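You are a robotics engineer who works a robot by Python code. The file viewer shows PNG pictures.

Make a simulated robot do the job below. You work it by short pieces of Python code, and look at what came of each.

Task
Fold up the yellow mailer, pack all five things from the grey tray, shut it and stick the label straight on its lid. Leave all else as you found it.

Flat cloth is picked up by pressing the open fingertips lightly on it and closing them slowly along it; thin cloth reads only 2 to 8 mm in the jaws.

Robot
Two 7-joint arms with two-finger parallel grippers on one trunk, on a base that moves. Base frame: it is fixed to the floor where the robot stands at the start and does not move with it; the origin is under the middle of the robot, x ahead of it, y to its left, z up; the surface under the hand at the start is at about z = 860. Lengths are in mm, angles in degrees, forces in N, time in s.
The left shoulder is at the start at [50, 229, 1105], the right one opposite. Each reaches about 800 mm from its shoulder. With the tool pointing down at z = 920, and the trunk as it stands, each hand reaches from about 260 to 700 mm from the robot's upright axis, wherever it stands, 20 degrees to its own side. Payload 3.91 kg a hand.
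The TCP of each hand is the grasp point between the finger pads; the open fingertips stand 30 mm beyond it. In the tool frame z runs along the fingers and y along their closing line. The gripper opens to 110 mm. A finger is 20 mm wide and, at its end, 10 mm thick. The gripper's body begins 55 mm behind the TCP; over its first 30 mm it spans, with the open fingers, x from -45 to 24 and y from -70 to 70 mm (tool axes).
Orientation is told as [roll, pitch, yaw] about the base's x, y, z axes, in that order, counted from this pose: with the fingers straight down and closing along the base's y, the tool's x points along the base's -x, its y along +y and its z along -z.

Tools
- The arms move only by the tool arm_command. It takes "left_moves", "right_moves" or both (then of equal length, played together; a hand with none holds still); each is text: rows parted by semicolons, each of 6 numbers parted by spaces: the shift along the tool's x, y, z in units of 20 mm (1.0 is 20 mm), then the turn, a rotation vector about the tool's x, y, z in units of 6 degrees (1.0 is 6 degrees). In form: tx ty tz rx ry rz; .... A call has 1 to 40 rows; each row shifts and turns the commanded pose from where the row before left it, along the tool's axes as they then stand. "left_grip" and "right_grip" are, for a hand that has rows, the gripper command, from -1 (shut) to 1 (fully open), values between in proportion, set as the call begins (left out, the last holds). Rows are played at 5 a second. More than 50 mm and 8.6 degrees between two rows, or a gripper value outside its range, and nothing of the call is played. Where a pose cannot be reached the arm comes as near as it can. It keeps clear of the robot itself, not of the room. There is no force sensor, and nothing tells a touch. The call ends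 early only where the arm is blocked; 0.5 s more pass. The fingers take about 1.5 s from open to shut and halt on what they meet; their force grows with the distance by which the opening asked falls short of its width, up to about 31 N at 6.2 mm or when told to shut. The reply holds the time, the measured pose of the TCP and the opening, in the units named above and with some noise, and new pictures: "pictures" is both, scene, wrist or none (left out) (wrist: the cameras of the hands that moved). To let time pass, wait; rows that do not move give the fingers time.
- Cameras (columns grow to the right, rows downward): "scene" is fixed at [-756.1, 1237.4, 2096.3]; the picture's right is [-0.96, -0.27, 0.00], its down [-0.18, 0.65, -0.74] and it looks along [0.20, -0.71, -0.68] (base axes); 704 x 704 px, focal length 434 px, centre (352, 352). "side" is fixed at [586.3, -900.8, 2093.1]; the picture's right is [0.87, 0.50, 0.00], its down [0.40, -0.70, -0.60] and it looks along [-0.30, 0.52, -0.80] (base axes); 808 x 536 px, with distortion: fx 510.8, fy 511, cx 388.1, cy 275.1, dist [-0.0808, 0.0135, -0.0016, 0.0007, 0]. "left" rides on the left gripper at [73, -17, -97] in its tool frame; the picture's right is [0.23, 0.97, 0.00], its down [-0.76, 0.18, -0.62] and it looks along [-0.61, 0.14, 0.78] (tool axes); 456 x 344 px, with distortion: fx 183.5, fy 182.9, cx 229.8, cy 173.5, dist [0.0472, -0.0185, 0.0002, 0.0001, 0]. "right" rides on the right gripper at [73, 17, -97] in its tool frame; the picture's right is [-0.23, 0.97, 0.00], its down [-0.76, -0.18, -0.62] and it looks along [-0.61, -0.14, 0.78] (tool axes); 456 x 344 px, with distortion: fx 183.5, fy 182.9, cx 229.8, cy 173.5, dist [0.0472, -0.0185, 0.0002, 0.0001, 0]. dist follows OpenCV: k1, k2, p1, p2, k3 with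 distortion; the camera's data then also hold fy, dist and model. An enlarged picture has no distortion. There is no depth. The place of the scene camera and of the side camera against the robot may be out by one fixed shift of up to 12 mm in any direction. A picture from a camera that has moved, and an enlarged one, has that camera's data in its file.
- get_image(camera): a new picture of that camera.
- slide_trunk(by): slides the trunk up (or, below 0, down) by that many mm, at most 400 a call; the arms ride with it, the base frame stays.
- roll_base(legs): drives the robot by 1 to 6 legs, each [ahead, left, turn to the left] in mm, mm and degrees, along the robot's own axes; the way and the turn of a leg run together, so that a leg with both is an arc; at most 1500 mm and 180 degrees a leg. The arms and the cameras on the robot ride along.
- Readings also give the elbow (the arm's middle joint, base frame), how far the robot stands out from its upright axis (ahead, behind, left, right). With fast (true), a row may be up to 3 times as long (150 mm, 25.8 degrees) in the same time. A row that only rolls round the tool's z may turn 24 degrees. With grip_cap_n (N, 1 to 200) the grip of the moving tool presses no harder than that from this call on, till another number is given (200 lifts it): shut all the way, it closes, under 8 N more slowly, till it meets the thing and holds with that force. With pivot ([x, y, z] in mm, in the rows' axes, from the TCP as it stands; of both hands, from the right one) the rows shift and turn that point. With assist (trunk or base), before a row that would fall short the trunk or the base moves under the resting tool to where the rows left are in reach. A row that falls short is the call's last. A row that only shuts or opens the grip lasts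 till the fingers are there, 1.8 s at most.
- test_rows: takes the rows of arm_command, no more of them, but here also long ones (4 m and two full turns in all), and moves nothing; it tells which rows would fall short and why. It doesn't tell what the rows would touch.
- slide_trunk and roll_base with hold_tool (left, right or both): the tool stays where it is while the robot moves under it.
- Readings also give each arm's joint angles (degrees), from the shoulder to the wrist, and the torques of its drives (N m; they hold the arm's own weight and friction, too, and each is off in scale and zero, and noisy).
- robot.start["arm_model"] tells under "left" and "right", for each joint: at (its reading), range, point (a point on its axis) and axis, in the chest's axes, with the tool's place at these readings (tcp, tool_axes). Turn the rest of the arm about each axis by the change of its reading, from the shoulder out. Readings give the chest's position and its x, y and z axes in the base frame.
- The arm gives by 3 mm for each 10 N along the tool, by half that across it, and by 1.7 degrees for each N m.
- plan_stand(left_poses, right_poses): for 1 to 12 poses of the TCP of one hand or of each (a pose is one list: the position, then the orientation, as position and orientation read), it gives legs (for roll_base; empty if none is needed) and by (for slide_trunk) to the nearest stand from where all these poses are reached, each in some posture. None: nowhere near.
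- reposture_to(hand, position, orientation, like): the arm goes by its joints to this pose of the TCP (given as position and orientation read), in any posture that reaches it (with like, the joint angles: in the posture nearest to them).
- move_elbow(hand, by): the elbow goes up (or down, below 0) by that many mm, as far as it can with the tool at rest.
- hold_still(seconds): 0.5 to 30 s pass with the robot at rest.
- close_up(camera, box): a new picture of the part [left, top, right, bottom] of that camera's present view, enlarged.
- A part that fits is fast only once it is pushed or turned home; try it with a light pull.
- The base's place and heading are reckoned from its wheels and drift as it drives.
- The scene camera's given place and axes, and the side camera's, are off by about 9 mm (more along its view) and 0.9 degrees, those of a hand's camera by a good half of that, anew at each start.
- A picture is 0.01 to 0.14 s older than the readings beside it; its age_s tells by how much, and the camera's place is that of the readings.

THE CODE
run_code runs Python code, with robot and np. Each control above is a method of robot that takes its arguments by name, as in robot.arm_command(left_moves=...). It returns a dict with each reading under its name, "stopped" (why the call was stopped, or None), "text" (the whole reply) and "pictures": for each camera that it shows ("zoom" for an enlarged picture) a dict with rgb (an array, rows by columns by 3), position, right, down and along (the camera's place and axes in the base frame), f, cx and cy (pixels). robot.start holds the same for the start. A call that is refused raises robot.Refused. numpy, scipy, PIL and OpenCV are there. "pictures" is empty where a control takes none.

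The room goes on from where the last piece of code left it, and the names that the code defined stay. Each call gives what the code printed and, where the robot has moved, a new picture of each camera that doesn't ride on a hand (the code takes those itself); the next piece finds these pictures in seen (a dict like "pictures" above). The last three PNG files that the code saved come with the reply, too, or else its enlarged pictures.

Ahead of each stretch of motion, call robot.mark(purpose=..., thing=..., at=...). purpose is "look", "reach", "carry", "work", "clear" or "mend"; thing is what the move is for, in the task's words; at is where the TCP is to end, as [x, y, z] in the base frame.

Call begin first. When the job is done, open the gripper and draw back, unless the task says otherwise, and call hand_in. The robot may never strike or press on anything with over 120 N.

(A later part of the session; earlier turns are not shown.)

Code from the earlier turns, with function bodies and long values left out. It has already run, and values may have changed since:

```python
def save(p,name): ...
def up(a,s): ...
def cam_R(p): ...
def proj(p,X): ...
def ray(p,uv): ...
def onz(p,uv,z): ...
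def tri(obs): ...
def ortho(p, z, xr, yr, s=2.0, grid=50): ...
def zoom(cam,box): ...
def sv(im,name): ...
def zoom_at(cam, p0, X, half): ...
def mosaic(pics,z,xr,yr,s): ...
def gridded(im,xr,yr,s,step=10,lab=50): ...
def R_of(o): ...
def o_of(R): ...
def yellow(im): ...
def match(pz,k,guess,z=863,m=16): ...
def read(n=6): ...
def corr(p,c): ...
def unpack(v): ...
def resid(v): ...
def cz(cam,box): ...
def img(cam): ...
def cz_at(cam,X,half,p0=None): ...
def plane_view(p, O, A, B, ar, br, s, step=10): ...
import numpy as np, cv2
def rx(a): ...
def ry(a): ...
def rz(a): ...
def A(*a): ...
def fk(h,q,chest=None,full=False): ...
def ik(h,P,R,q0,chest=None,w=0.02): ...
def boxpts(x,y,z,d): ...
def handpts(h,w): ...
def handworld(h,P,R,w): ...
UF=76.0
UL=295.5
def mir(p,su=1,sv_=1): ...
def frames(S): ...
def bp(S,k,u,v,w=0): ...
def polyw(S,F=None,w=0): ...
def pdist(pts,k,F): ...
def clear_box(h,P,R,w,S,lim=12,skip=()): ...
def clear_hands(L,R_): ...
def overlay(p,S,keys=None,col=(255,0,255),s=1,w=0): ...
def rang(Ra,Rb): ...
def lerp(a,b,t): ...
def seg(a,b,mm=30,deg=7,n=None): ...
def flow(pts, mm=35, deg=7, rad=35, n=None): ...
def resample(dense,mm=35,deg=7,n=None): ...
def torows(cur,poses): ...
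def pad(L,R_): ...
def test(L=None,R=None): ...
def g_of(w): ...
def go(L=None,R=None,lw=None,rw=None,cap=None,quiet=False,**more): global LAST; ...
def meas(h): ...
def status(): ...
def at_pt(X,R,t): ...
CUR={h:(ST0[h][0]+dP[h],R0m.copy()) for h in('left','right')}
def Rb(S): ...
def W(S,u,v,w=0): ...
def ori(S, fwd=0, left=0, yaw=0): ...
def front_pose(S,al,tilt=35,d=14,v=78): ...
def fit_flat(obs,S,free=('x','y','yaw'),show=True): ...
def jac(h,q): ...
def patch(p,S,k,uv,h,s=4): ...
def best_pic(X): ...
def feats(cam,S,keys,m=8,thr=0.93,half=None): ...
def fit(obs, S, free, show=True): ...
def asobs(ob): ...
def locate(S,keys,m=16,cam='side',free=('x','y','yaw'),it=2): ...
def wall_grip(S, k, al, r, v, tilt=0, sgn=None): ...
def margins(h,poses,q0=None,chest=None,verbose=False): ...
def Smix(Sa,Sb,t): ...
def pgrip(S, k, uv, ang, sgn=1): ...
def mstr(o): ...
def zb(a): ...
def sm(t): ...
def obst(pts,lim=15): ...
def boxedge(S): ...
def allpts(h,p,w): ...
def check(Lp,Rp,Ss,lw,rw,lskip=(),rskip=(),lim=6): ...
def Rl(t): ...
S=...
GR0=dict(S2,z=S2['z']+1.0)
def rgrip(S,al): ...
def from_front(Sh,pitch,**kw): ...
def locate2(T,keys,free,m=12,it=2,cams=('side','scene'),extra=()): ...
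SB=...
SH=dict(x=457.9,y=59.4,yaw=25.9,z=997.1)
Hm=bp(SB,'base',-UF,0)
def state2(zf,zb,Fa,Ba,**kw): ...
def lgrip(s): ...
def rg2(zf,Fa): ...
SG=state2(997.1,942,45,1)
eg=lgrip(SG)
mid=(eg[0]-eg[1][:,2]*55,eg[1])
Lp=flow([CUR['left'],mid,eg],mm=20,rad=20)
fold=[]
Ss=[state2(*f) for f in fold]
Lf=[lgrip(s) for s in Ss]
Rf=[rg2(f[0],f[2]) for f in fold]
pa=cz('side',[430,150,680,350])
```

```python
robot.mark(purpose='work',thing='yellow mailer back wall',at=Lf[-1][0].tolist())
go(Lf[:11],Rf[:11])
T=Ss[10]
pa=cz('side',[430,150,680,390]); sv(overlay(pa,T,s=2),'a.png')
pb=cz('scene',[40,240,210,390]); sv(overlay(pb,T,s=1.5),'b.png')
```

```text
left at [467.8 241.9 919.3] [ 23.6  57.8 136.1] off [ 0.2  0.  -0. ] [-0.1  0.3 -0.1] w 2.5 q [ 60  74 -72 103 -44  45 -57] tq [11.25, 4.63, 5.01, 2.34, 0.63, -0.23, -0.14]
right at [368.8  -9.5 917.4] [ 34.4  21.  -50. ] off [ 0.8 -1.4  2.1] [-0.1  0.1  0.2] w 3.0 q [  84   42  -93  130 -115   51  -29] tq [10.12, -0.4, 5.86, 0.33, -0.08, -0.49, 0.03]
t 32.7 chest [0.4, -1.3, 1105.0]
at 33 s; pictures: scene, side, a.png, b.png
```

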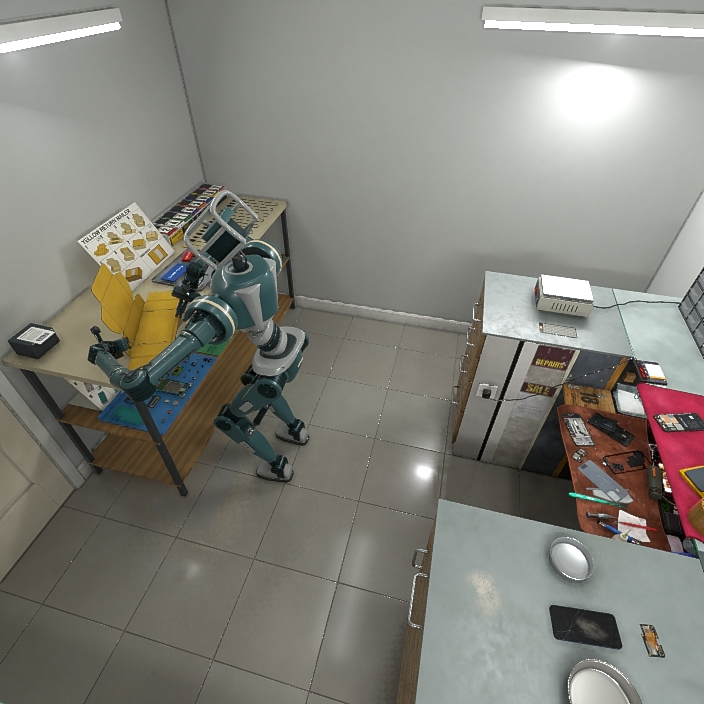

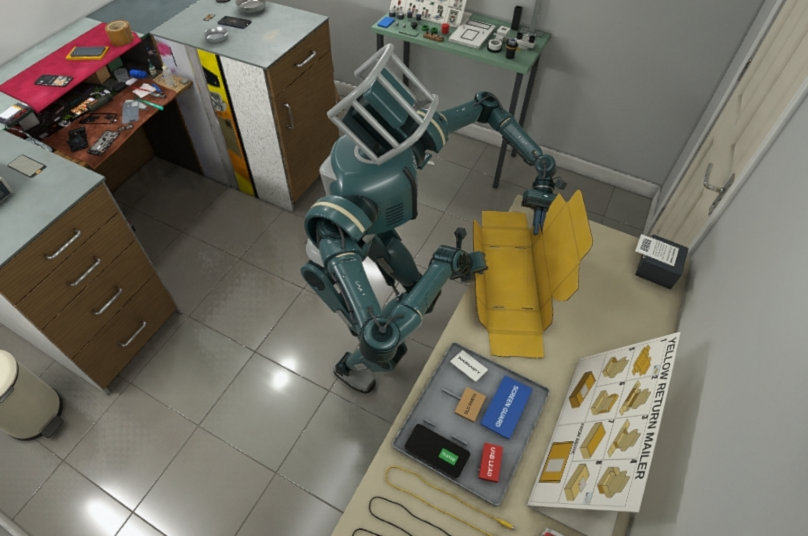

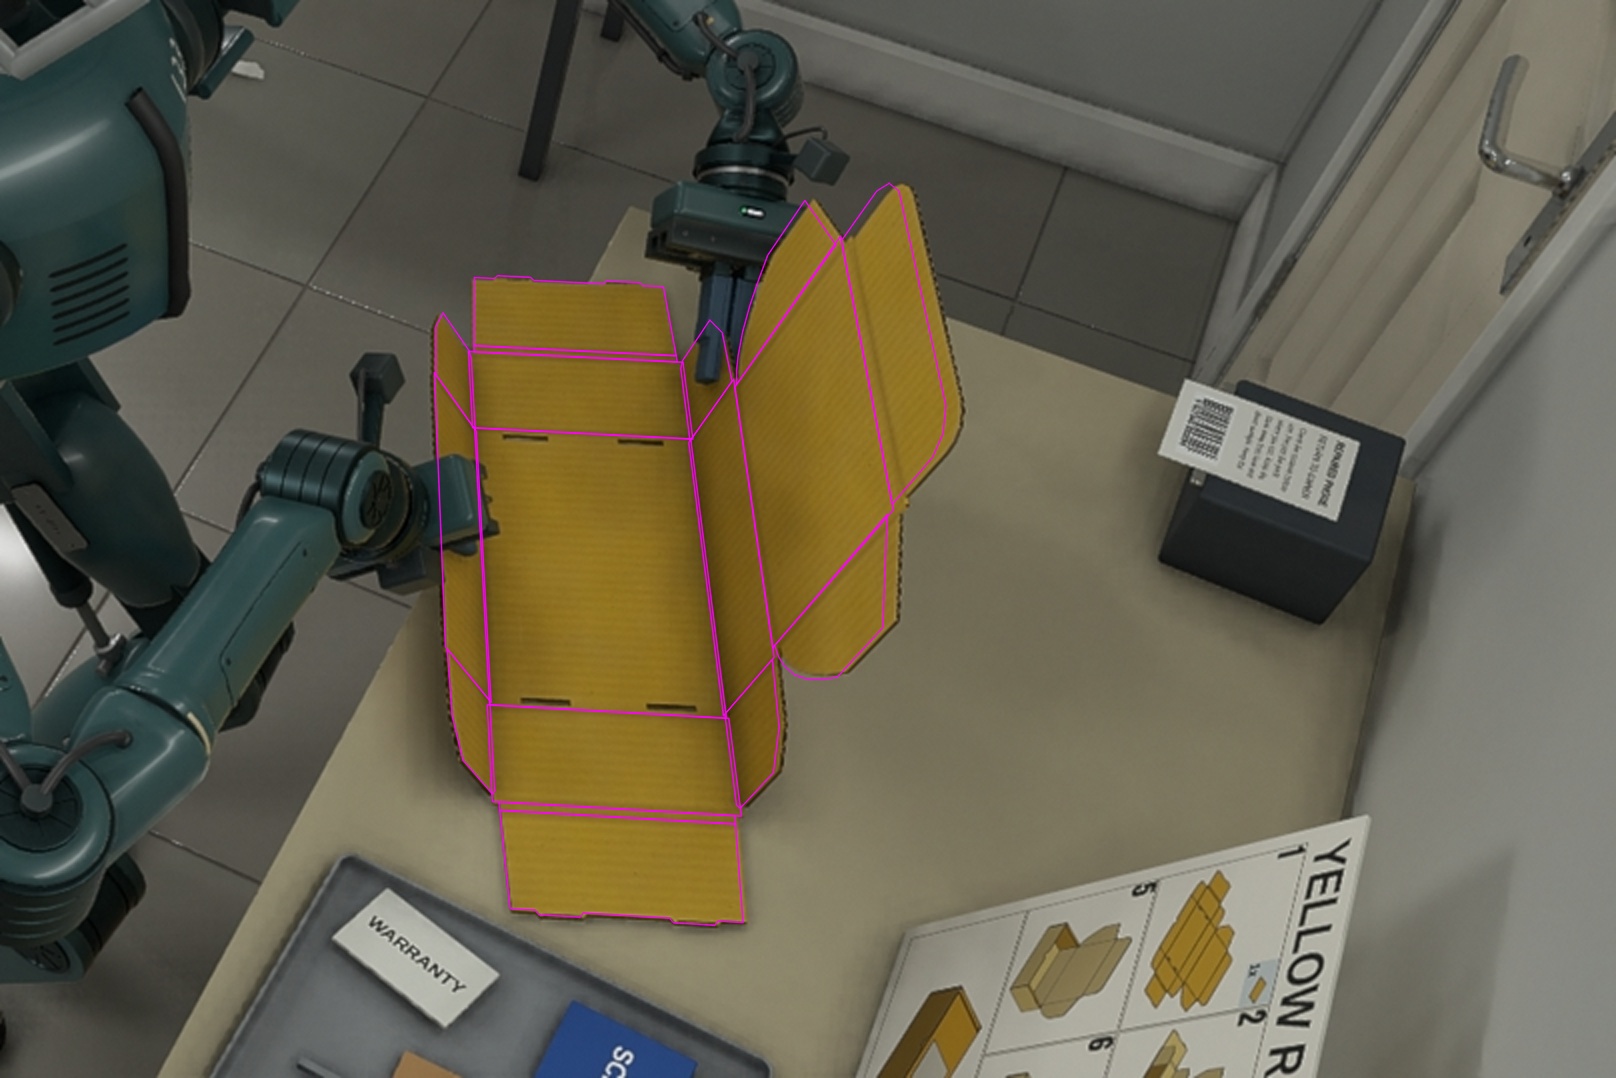

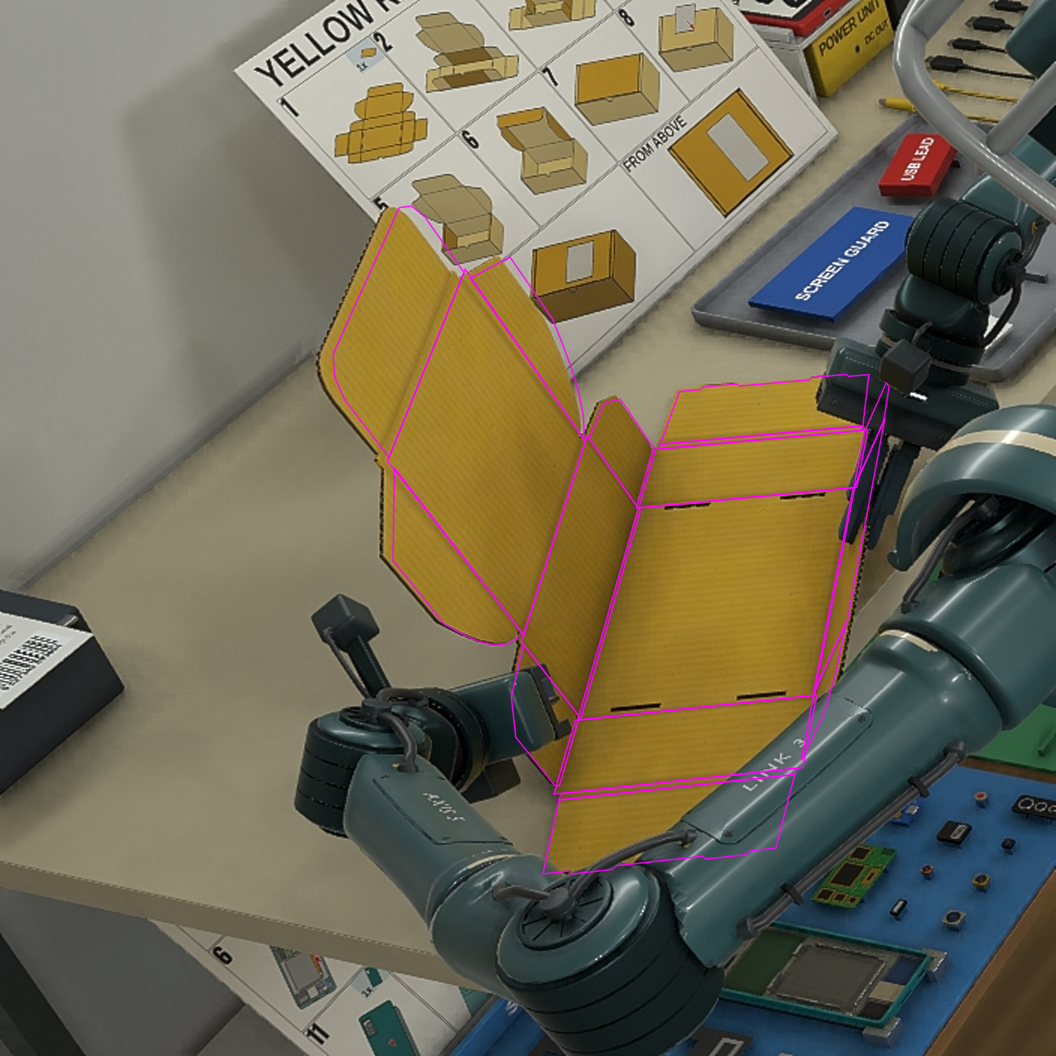

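```python
def bstate(a,Fa=58): return state2(863,863,Fa,a)
Ss2=[bstate(a) for a in np.linspace(78,131,8)[1:]]; Lf2=[lgrip(s) for s in Ss2]
check(Lf2,None,Ss2,3,3,lskip=('eBL',),rskip=('F',),lim=9)
go(L=Lf2)
for i in range(3):
    LAST=robot.hold_still(seconds=0.7); print(LAST['clock'],LAST['left_joint torques'])
T=Ss2[-1]
pa=cz('side',[430,150,680,390]); sv(overlay(pa,T,s=1.5),'a.png')
```

```text
6 [('l', [('body', 'iL', 7.5)], [])]
left at [421.7 219.2 906.6] [-60.2  40.9  67.7] off [-0.  -0.4  0.5] [-0.1 -0.   0.5] w 2.5 q [  34   84  -61  130 -146    6   -9] tq [7.69, 7.35, 3.65, 4.26, -0.09, -0.7, -0.11]
right at [368.6  -9.4 917.5] [ 34.4  21.  -50.1] off [ 0.6 -1.3  2.2] [-0.1  0.1  0.1] w 3.0 q [  84   42  -93  130 -115   51  -29] tq [9.93, 0.44, 6.21, 0.36, -0.22, -0.76, 0.01]
t 34.8 chest [0.3, -1.3, 1105.0]
35.5 [7.68, 7.13, 3.8, 4.07, -0.19, -0.87, -0.11]
36.2 [7.42, 7.38, 4.05, 4.09, -0.21, -0.84, -0.06]
36.9 [7.3, 7.53, 4.45, 4.07, -0.23, -0.86, -0.04]
at 37 s; pictures: scene, side, a.png
```

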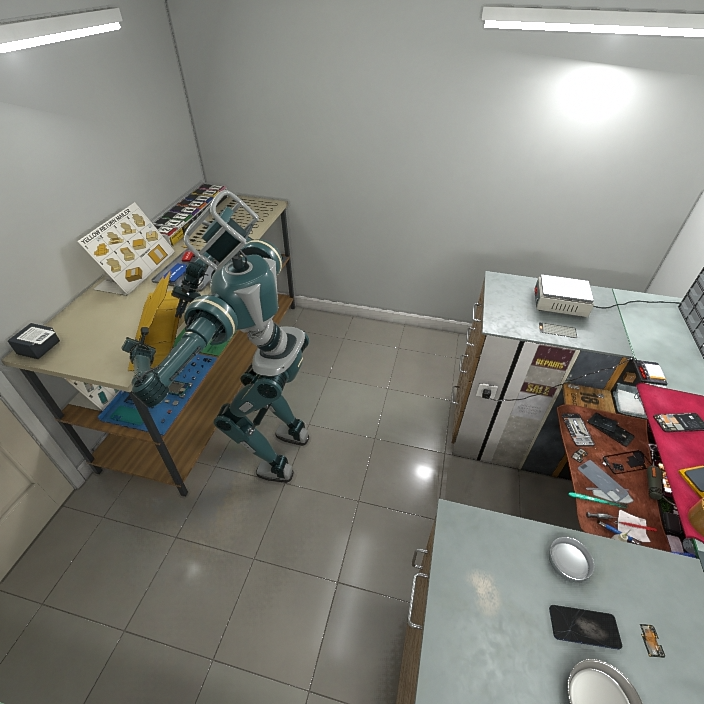

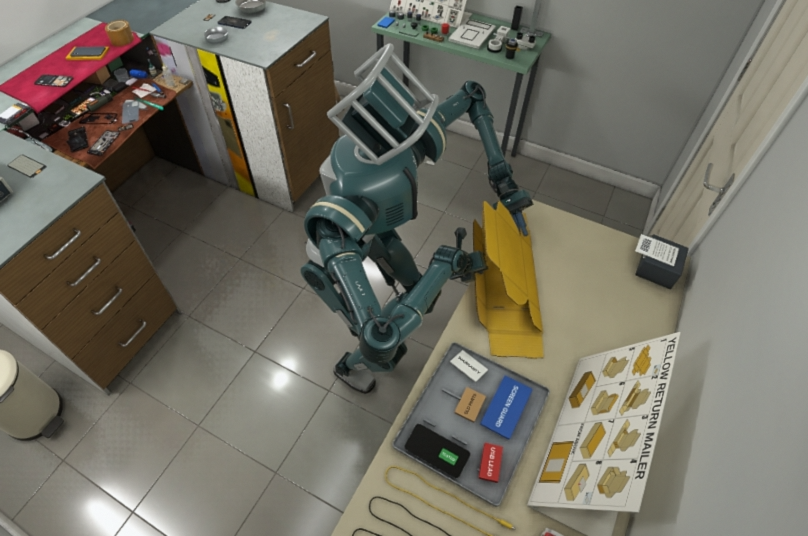

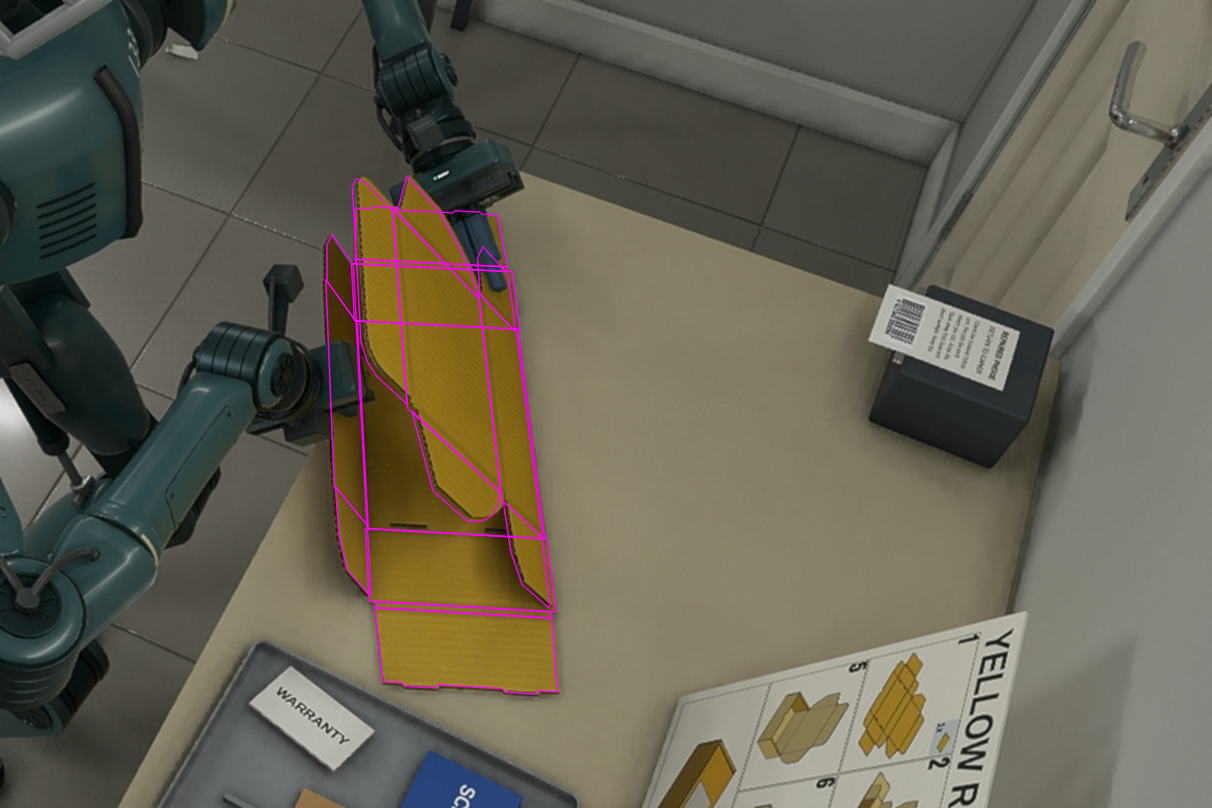

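```python
for i in range(5):
    LAST=robot.hold_still(seconds=0.7); print(LAST['clock'],LAST['left_joint torques'],LAST['left_orientation'])
```

```text
37.6 [7.2, 7.57, 4.0, 3.88, -0.23, -0.89, -0.08] [-60.0, 41.1, 67.5]
38.3 [7.42, 7.59, 4.19, 3.94, -0.23, -0.84, -0.05] [-60.0, 41.1, 67.5]
39.0 [7.21, 7.24, 4.14, 4.1, -0.24, -0.85, -0.08] [-60.0, 41.1, 67.5]
39.7 [7.5, 7.31, 4.13, 3.9, -0.17, -0.87, -0.05] [-60.3, 41.1, 67.6]
40.4 [7.41, 7.47, 4.45, 4.1, -0.19, -0.85, -0.09] [-60.3, 41.1, 67.6]
at 40 s; pictures: scene, side
```

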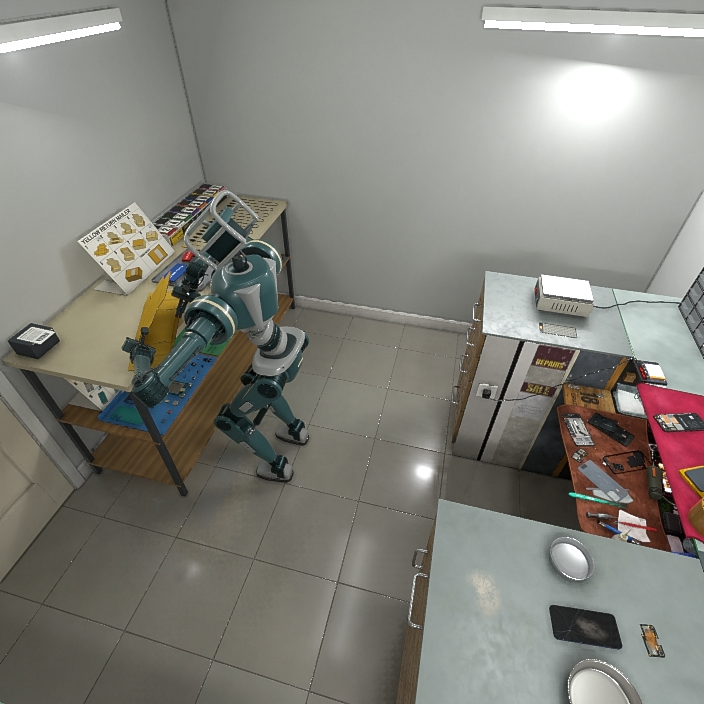

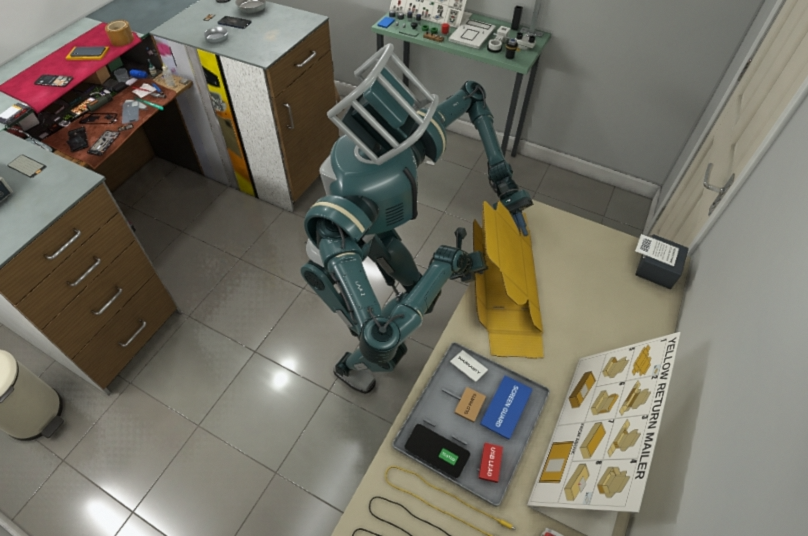

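```python
Ss3=[bstate(a) for a in np.linspace(131,82,8)[1:]]; Lf3=[lgrip(s) for s in Ss3]
go(L=Lf3)
robot.mark(purpose='clear',thing='yellow mailer back wall',at=Lf3[-1][0].tolist())
go(L=[Lf3[-1]],lw=56)
T=bstate(75); T['z']=862.1
pa=cz('side',[430,150,680,390]); sv(overlay(pa,T,s=2),'a.png')
sv(overlay(img('left'),T,s=2),'b.png')
```

```text
left at [463.9 240.7 920.6] [ 15.8  59.1 129.2] off [-0.   0.6  0.6] [-0.1  0.  -0.3] w 2.5 q [ 66  76 -79 106 -43  41 -61] tq [10.76, 4.21, 5.37, 1.63, 0.53, -0.55, -0.08]
right at [368.9  -9.1 917.4] [ 34.6  21.  -49.9] off [ 0.9 -1.   2.1] [ 0.  -0.   0.2] w 3.0 q [  83   42  -92  130 -115   51  -29] tq [10.06, -0.14, 5.68, 0.18, -0.29, -0.36, 0.06]
t 42.5 chest [0.3, -1.3, 1105.6]
left at [464.3 240.9 920.6] [ 15.7  59.1 129.4] off [0.4 0.8 0.6] [-0.  -0.  -0.1] w 55.9 q [ 66  76 -79 105 -43  41 -61] tq [10.77, 4.09, 5.2, 2.53, 0.73, -0.27, 0.06]
right at [368.8  -9.3 917.4] [ 34.4  21.1 -50. ] off [ 0.8 -1.2  2.1] [-0.   0.2  0.2] w 3.0 q [  83   42  -92  130 -115   51  -29] tq [10.27, 0.4, 5.96, 0.36, -0.25, -0.51, -0.01]
t 43.4 chest [0.3, -1.3, 1105.6]
at 43 s; pictures: scene, side, a.png, b.png
```

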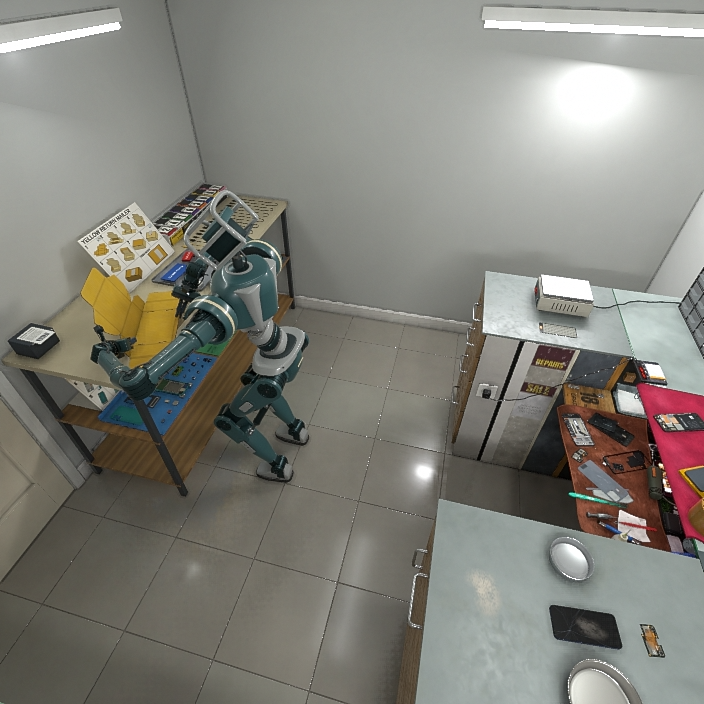

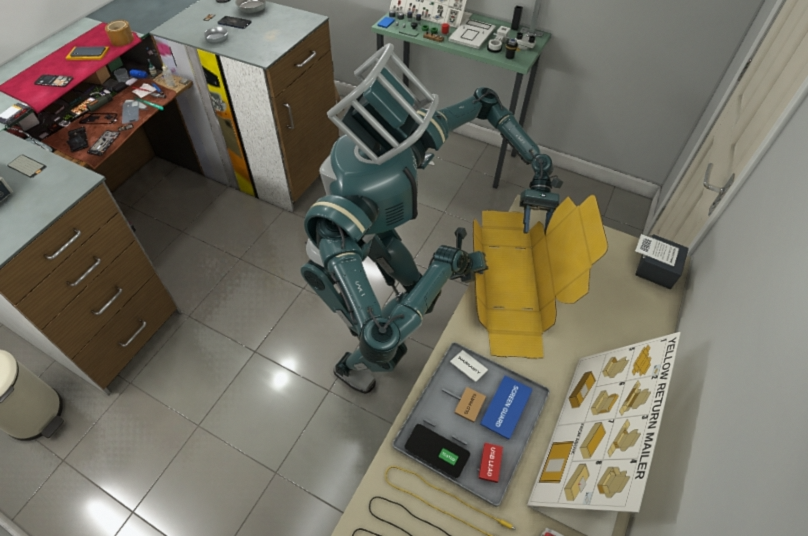

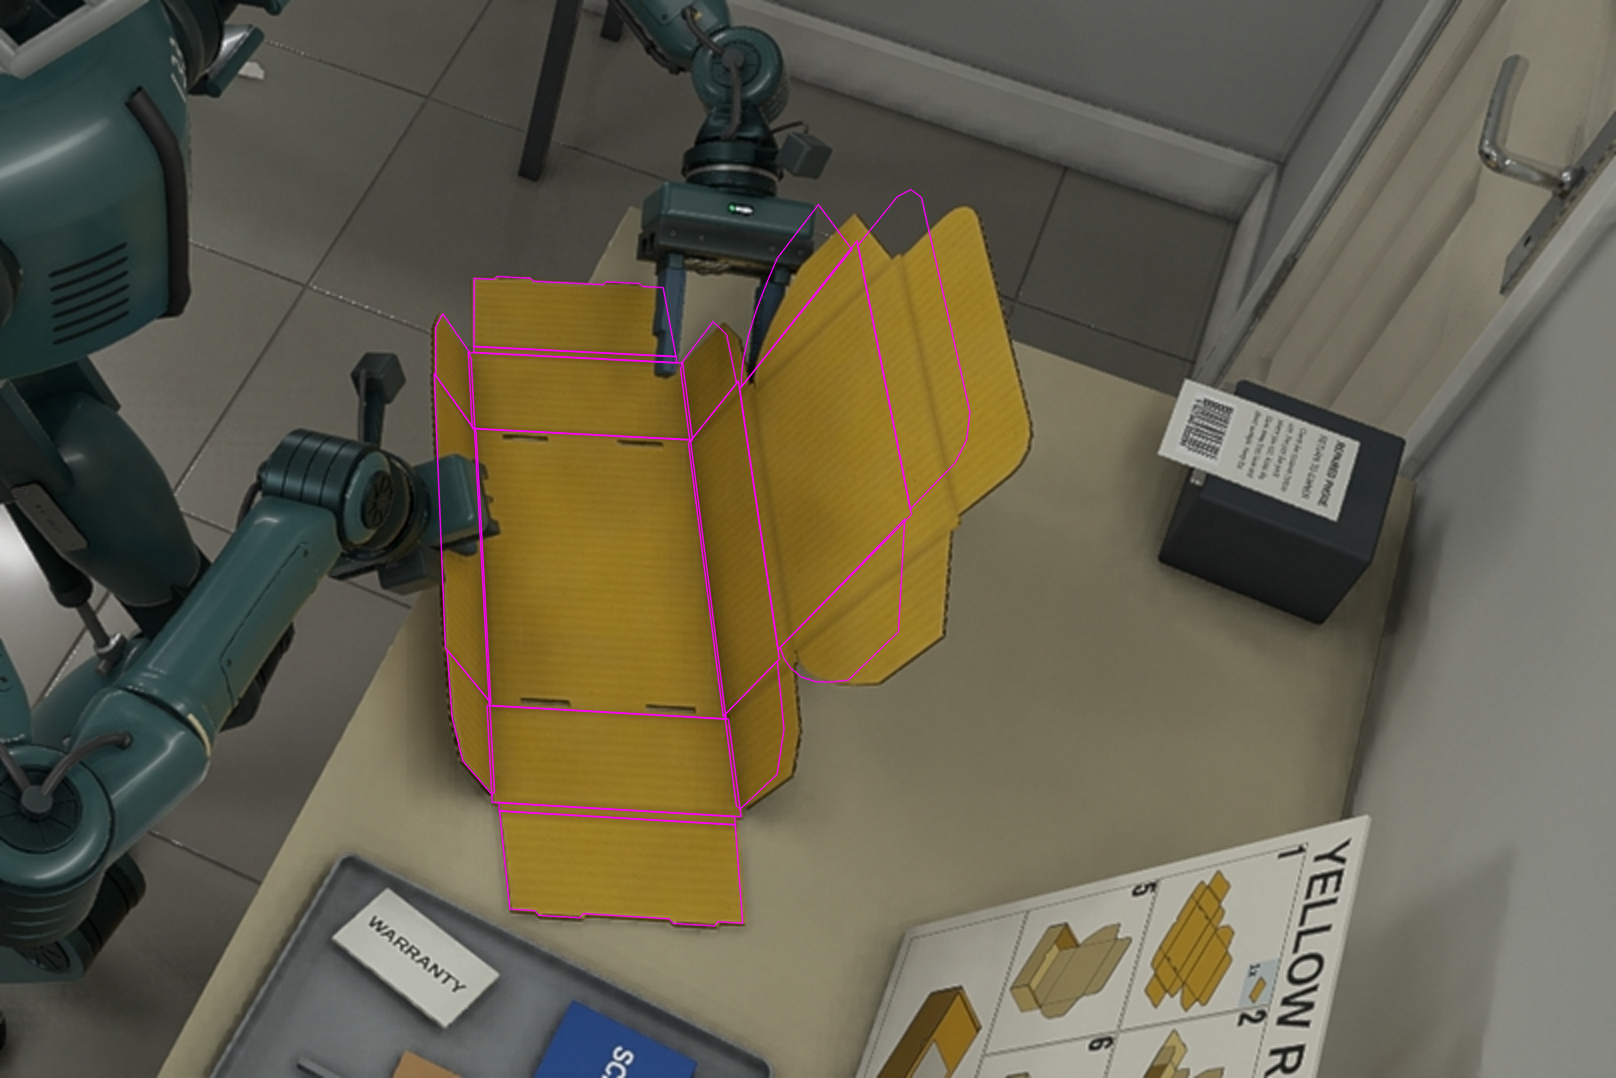

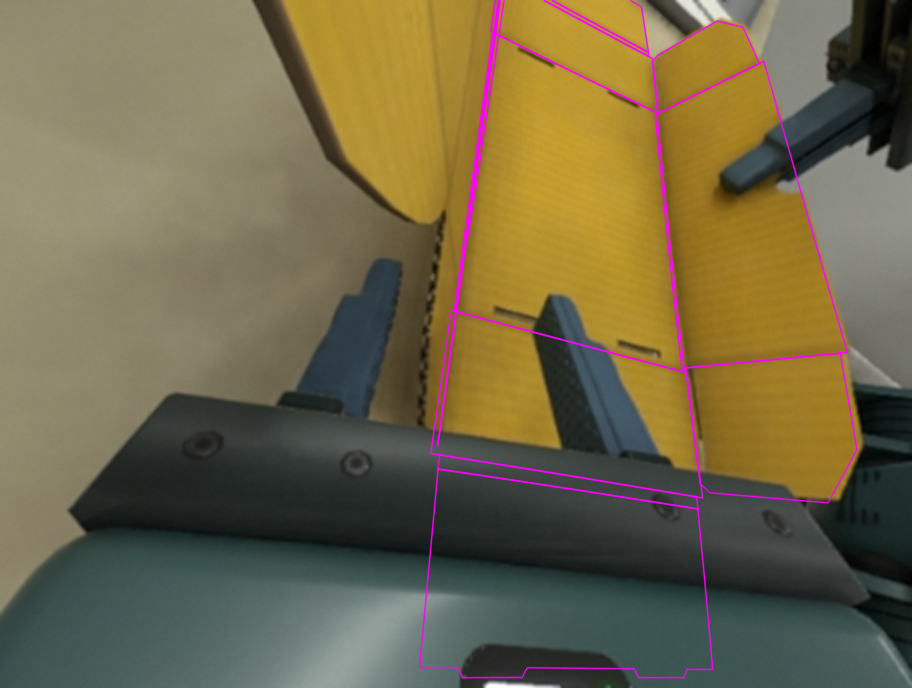

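```python
BK=['slLB','slLF','slRB','slRF','inLB','inRB','inRF']
S=dict(bstate(67)); S['z']=862.1; S['pitch']=0
S=locate(S,BK,m=8,it=1)
S=fit([(pa,'dR',(265,-170,0),A(944,636)/2),(pa,'dL',(265,170,0),A(856,215)/2),(pa,'lid',(UL,-108.5,0),A(960,521)/2),(pa,'eBR',(127,-186.2,0),A(792,776)/2)],S,('B','lid'))
def frame_zy(z,yhint):
    z=np.asarray(z,float); z=z/np.linalg.norm(z); y=np.asarray(yhint,float)-z*(z@yhint); y/=np.linalg.norm(y); return np.stack([np.cross(y,z),y,z],1)
def touch(X,n,R,w=0,gap=0):
    # pose whose fingertip corner nearest the surface (normal n, pointing at the hand) lies at X
    cs=np.array([(sx*10,sy*(w/2+9),29.5) for sx in(-1,1) for sy in(-1,1)])@R.T; d=cs@n; m=d.min()
    wt=np.exp(-(d-m)/2.0); c=(cs*wt[:,None]).sum(0)/wt.sum(); c=c+n*(m-c@n)
    return (np.asarray(X)+n*gap-c,R)
def lidpush(S,a,gap=0,r=110,v=85):
    T=dict(S,B=a,lid=0); Rl_,t=frames(T)['lid']; X=Rl_@A(UF+r,v,-3)+t; n=-Rl_[:,2]
    k=np.clip((a-67)/105,0,1); inp=np.radians(18-30*k); out=np.radians(42+8*k)
    z=Rl_@A(-np.sin(inp)*np.cos(out),-np.cos(inp)*np.cos(out),np.sin(out))
    return touch(X,n,frame_zy(z,Rl_[:,2]),gap=gap)
def holdpose(S,u,v,lean,depth,yaw,fwd=0):
    R=ori(S,fwd,lean,yaw); return touch(W(S,u,v,-depth),A(0,0,1),R)
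# right hand: off the front wall, onto the right inner wall
Rq=ori(S,0,28,-90); hR=at_pt(W(S,0,-226,4.7),Rq,(0,0,30))
c0=CUR['right']; c1=(c0[0]-c0[1][:,2]*55,c0[1]); c2=lerp(c1,hR,0.55); c2=(c2[0]+A(0,0,55),c2[1])
Rp=flow([c0,c1,c2,(hR[0]+A(0,0,30),Rq),(hR[0]+A(0,0,4),Rq)],mm=30,rad=30)+[(hR[0]+A(0,0,-3),Rq),(hR[0]+A(0,0,-8.5),Rq)]
l0=CUR['left']; l1=(l0[0]-l0[1][:,2]*52,l0[1]); p0=lidpush(S,S['B'],gap=8); l2=(p0[0]-p0[1][:,2]*60+Rb(S)@A(0,25,0),p0[1])
Lp=flow([l0,l1,l2,p0],mm=22,deg=6,rad=25,n=len(Rp))
check(Lp[:4],Rp[:4],S,50,24,lim=5); print('--'); check(Lp[4:],Rp[4:],S,0,80,lim=6)
aa=list(np.linspace(S['B'],172,16)); Lq=[lidpush(S,a) for a in aa]
print('push'); check(Lq,[Rp[-1]],[dict(S,B=a,lid=0,F=58 if a<160 else 25) for a in aa],0,80,lim=10,rskip=('iR','table'),lskip=('lid',))
print([clear_box('left',*p,0,dict(S,B=a,lid=0),lim=9) for p,a in list(zip(Lq,aa))[::5]],max(rang(a[1],b[1]) for a,b in zip(Lq,Lq[1:])),len(Lp),len(Rp))
r=test(Lp+Lq,Rp)
```

```text
{'x': 458.2, 'y': 59.5, 'yaw': 26.1} n 6 res [0.3 0.1 0.1 0.3 0.2 0.5]
{'B': 64.5, 'lid': 3.0} n 4 res [4.4 1.  4.3 0.8]
0 [('l', [('f-', 'eBL', 4.1)], [])]
--
6 [('r', [('f-', 'iR', 4.0), ('f+', 'iR', 4.0)], [])]
7 [('r', [('f-', 'iR', -1.0), ('f+', 'iR', -1.0)], [('table', np.float64(-0.2))])]
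8 [('r', [('f-', 'iR', -1.3), ('f+', 'iR', -1.3)], [('table', np.float64(-5.7))])]
9 [('r', [('f-', 'iR', -1.3), ('f+', 'iR', -1.3)], [('table', np.float64(-5.7))])]
push
[[('f-', 'lid', 6.6), ('f+', 'lid', -0.9)], [('f-', 'lid', 6.3), ('f+', 'lid', -0.9)], [('f-', 'lid', 5.9), ('f+', 'lid', -0.8)], [('f-', 'lid', 5.6), ('f+', 'lid', -0.8)]] 7.5704601490693735 14 13
left hand would fall short: row 10, 11 (row 10: joint 6 at its end (1 is at the shoulder); short by 10.0 mm and 5.0 degrees; another posture of the arm reaches the last pose; with assist the robot looks for a place from which the rows are in reach)
at 43 s; pictures: scene, side, 642_zoom.png, 643_zoom.png, 644_zoom.png
```

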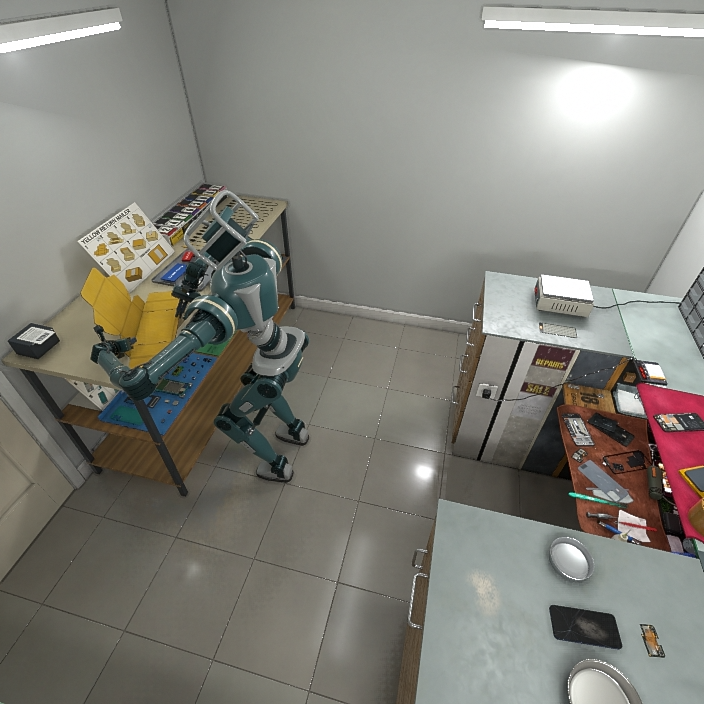

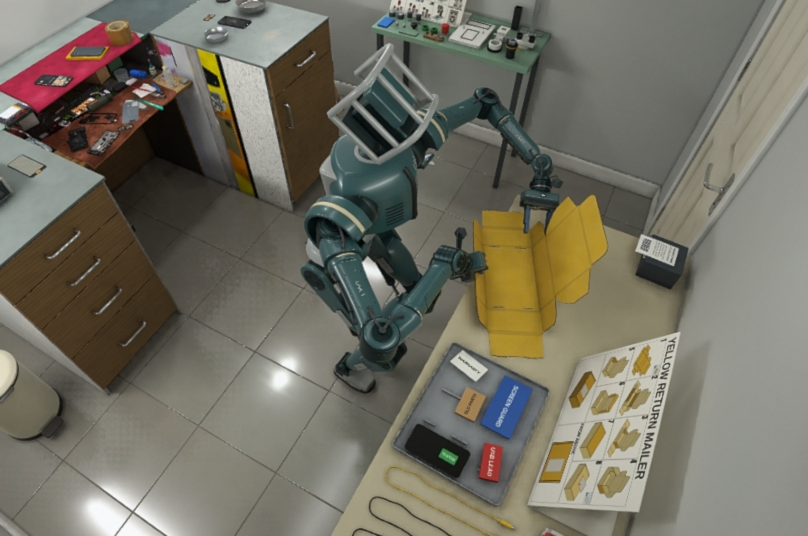

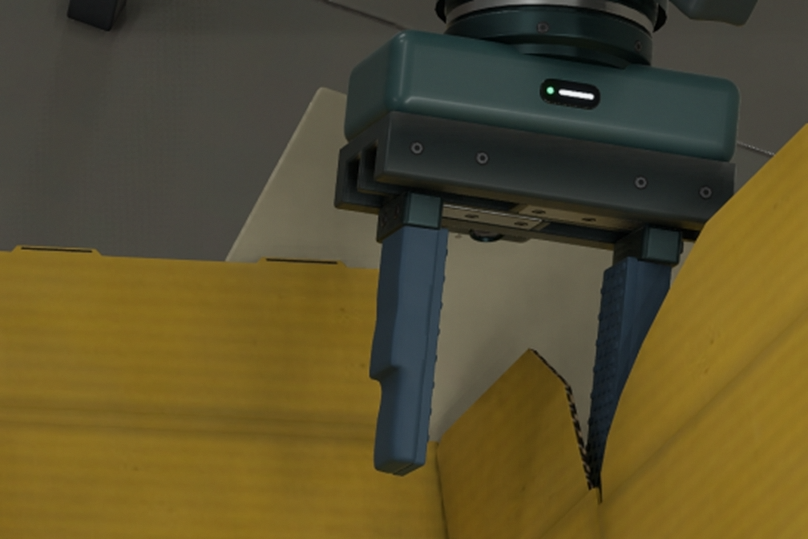

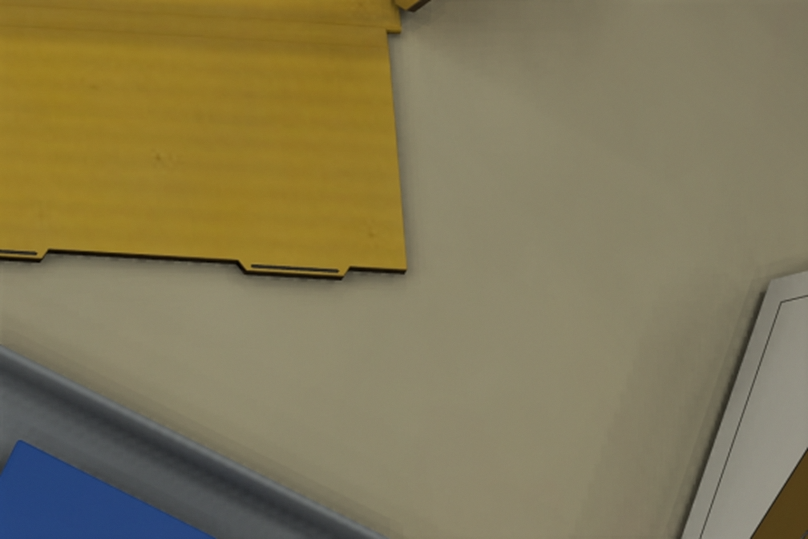

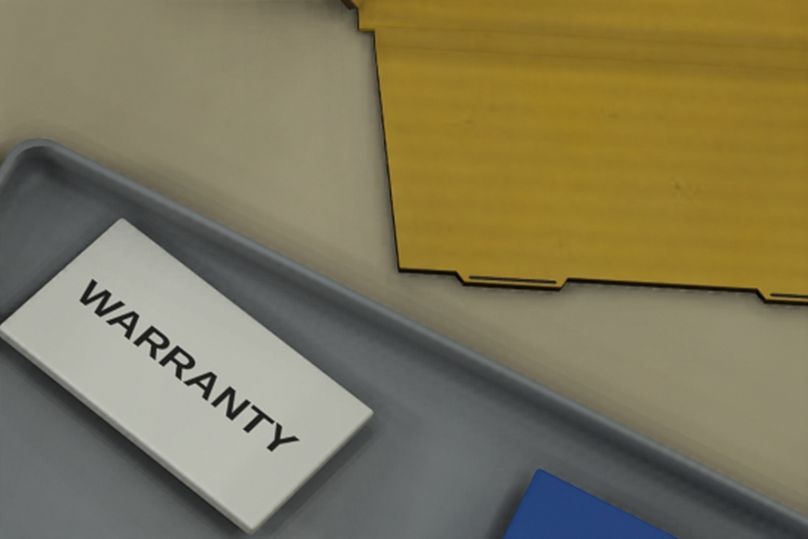

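```python
S['B']=66; S['lid']=0
def lidpush(S,a,gap=0,r=110,v=88):
    T=dict(S,B=a,lid=0); Rl_,t=frames(T)['lid']; X=Rl_@A(UF+r,v,-3)+t; n=-Rl_[:,2]
    k=np.clip((a-67)/105,0,1); inp=np.radians(14-26*k); out=np.radians(35+15*k)
    z=Rl_@A(-np.sin(inp)*np.cos(out),-np.cos(inp)*np.cos(out),np.sin(out))
    return touch(X,n,frame_zy(z,Rl_[:,2]),gap=gap)
p0=lidpush(S,66,gap=6); l2=lerp(l1,p0,0.6); l2=(p0[0]+Rb(S)@A(2,62,-18),l2[1])
La=seg(l0,l1,n=3); Ra=seg(c0,c1,n=3)
Rb_=flow([c1,c2,(hR[0]+A(0,0,30),Rq),(hR[0]+A(0,0,4),Rq)],mm=30,rad=30)+[(hR[0]+A(0,0,-3),Rq),(hR[0]+A(0,0,-8.5),Rq)]
Lb=flow([l1,l2,p0],mm=22,deg=6,rad=25,n=len(Rb_))
check(La,Ra,S,56,24,lim=4); print('--')
for i,(l,r_) in enumerate(zip(*pad(Lb,Rb_))): print(i,clear_box('left',*l,max(0,56-15*i),S,lim=6),clear_box('right',*r_,min(80,24+15*i),S,lim=6))
aa=list(np.linspace(66,172,16)); Lq=[lidpush(S,a) for a in aa]
print('push'); check(Lq,[Rb_[-1]],[dict(S,B=a,lid=0,F=58 if a<160 else 25) for a in aa],0,80,lim=10,rskip=('iR','table'),lskip=('lid',))
print([clear_box('left',*p,0,dict(S,B=a,lid=0),lim=9) for p,a in list(zip(Lq,aa))[::5]],max(rang(a[1],b[1]) for a,b in zip(Lq,Lq[1:])))
r=test(La+Lb+Lq,Ra+Rb_); sv(np.zeros((8,8,3)),'a.png')
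```

```text
--
0 [] []
1 [] [('f-', 'F', 6.0)]
2 [] [('f-', 'F', 5.7)]
3 [('f+', 'eBL', 4.1)] []
4 [] []
5 [] []
6 [] []
7 [] []
8 [] []
9 [] [('f-', 'iR', 4.0), ('f+', 'iR', 4.0)]
10 [] [('f-', 'iR', -1.0), ('f+', 'iR', -1.0)]
11 [('f+', 'lid', 5.1)] [('f-', 'iR', -1.3), ('f+', 'iR', -1.3)]
push
0 [('l', [('f+', 'dL', 8.9)], [])]
1 [('l', [('f+', 'dL', 9.2)], [])]
2 [('l', [('f+', 'dL', 9.6)], [])]
3 [('l', [('f+', 'dL', 10.0)], [])]
[[('f-', 'lid', 7.3), ('f+', 'lid', -0.9), ('f+', 'dL', 8.9)], [('f-', 'lid', 6.8), ('f+', 'lid', -0.9)], [('f-', 'lid', 6.2), ('f+', 'lid', -0.9)], [('f-', 'lid', 5.6), ('f+', 'lid', -0.8)]] 7.534373298305474
every row is in reach
at 43 s; pictures: scene, side, a.png
```

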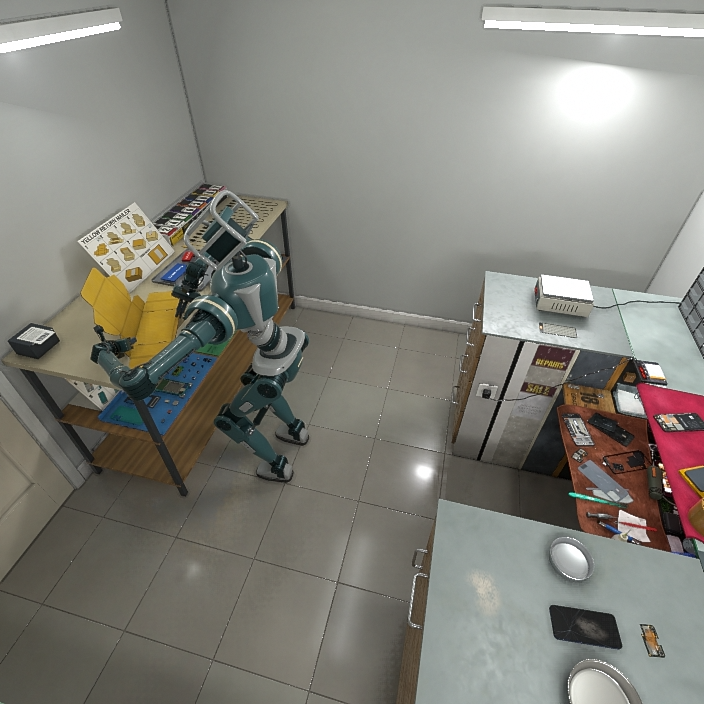

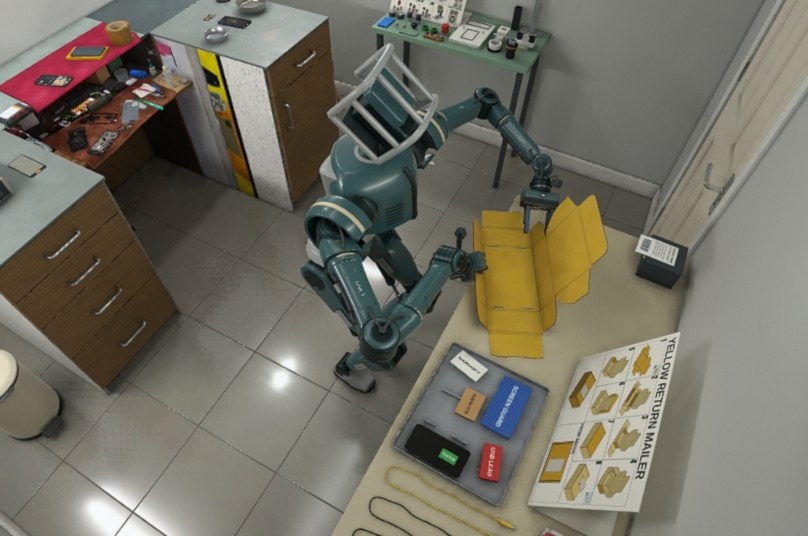

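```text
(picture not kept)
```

```python
c1=(c0[0]-c0[1][:,2]*64,c0[1]); Ra=[c0]+seg(c0,c1,n=3); La=seg(l0,l1,n=4)
Rb_=flow([c1,c2,(hR[0]+A(0,0,30),Rq),(hR[0]+A(0,0,4),Rq)],mm=30,rad=30)+[(hR[0]+A(0,0,-3),Rq),(hR[0]+A(0,0,-8.5),Rq)]
robot.mark(purpose='reach',thing='yellow mailer back wall',at=p0[0].tolist())
go(La,Ra,rw=30,quiet=True)
go(Lb,Rb_,lw=0,rw=80)
S=locate(S,BK,m=8,it=1)
pa=cz('side',[430,150,680,390]); sv(overlay(pa,S,s=2),'a.png')
```

```text
left at [547.9 223.  955.4] [ 96.4  62.5 174.5] off [0.3 1.2 3. ] [ 0.  -0.1 -0. ] w 0.0 q [ 68  37 -75  39 -11 100 -75] tq [16.96, 3.17, 3.28, 2.68, 1.29, 0.26, 0.06]
right at [ 563.4 -157.2  893.3] [  0.1  28.2 -63.8] off [-0.4 -1.1  8.5] [0.2 0.  0. ] w 79.6 q [ 85  29 -90  57 -64  86 -90] tq [7.76, -1.02, 0.96, 0.05, -0.74, -0.79, -0.03]
t 48.2 chest [-1.2, 0.0, 1102.8]
{'x': 458.3, 'y': 59.3, 'yaw': 26.1} n 4 res [0.1 0.2 0.  0.1]
at 48 s; pictures: scene, side, a.png
```

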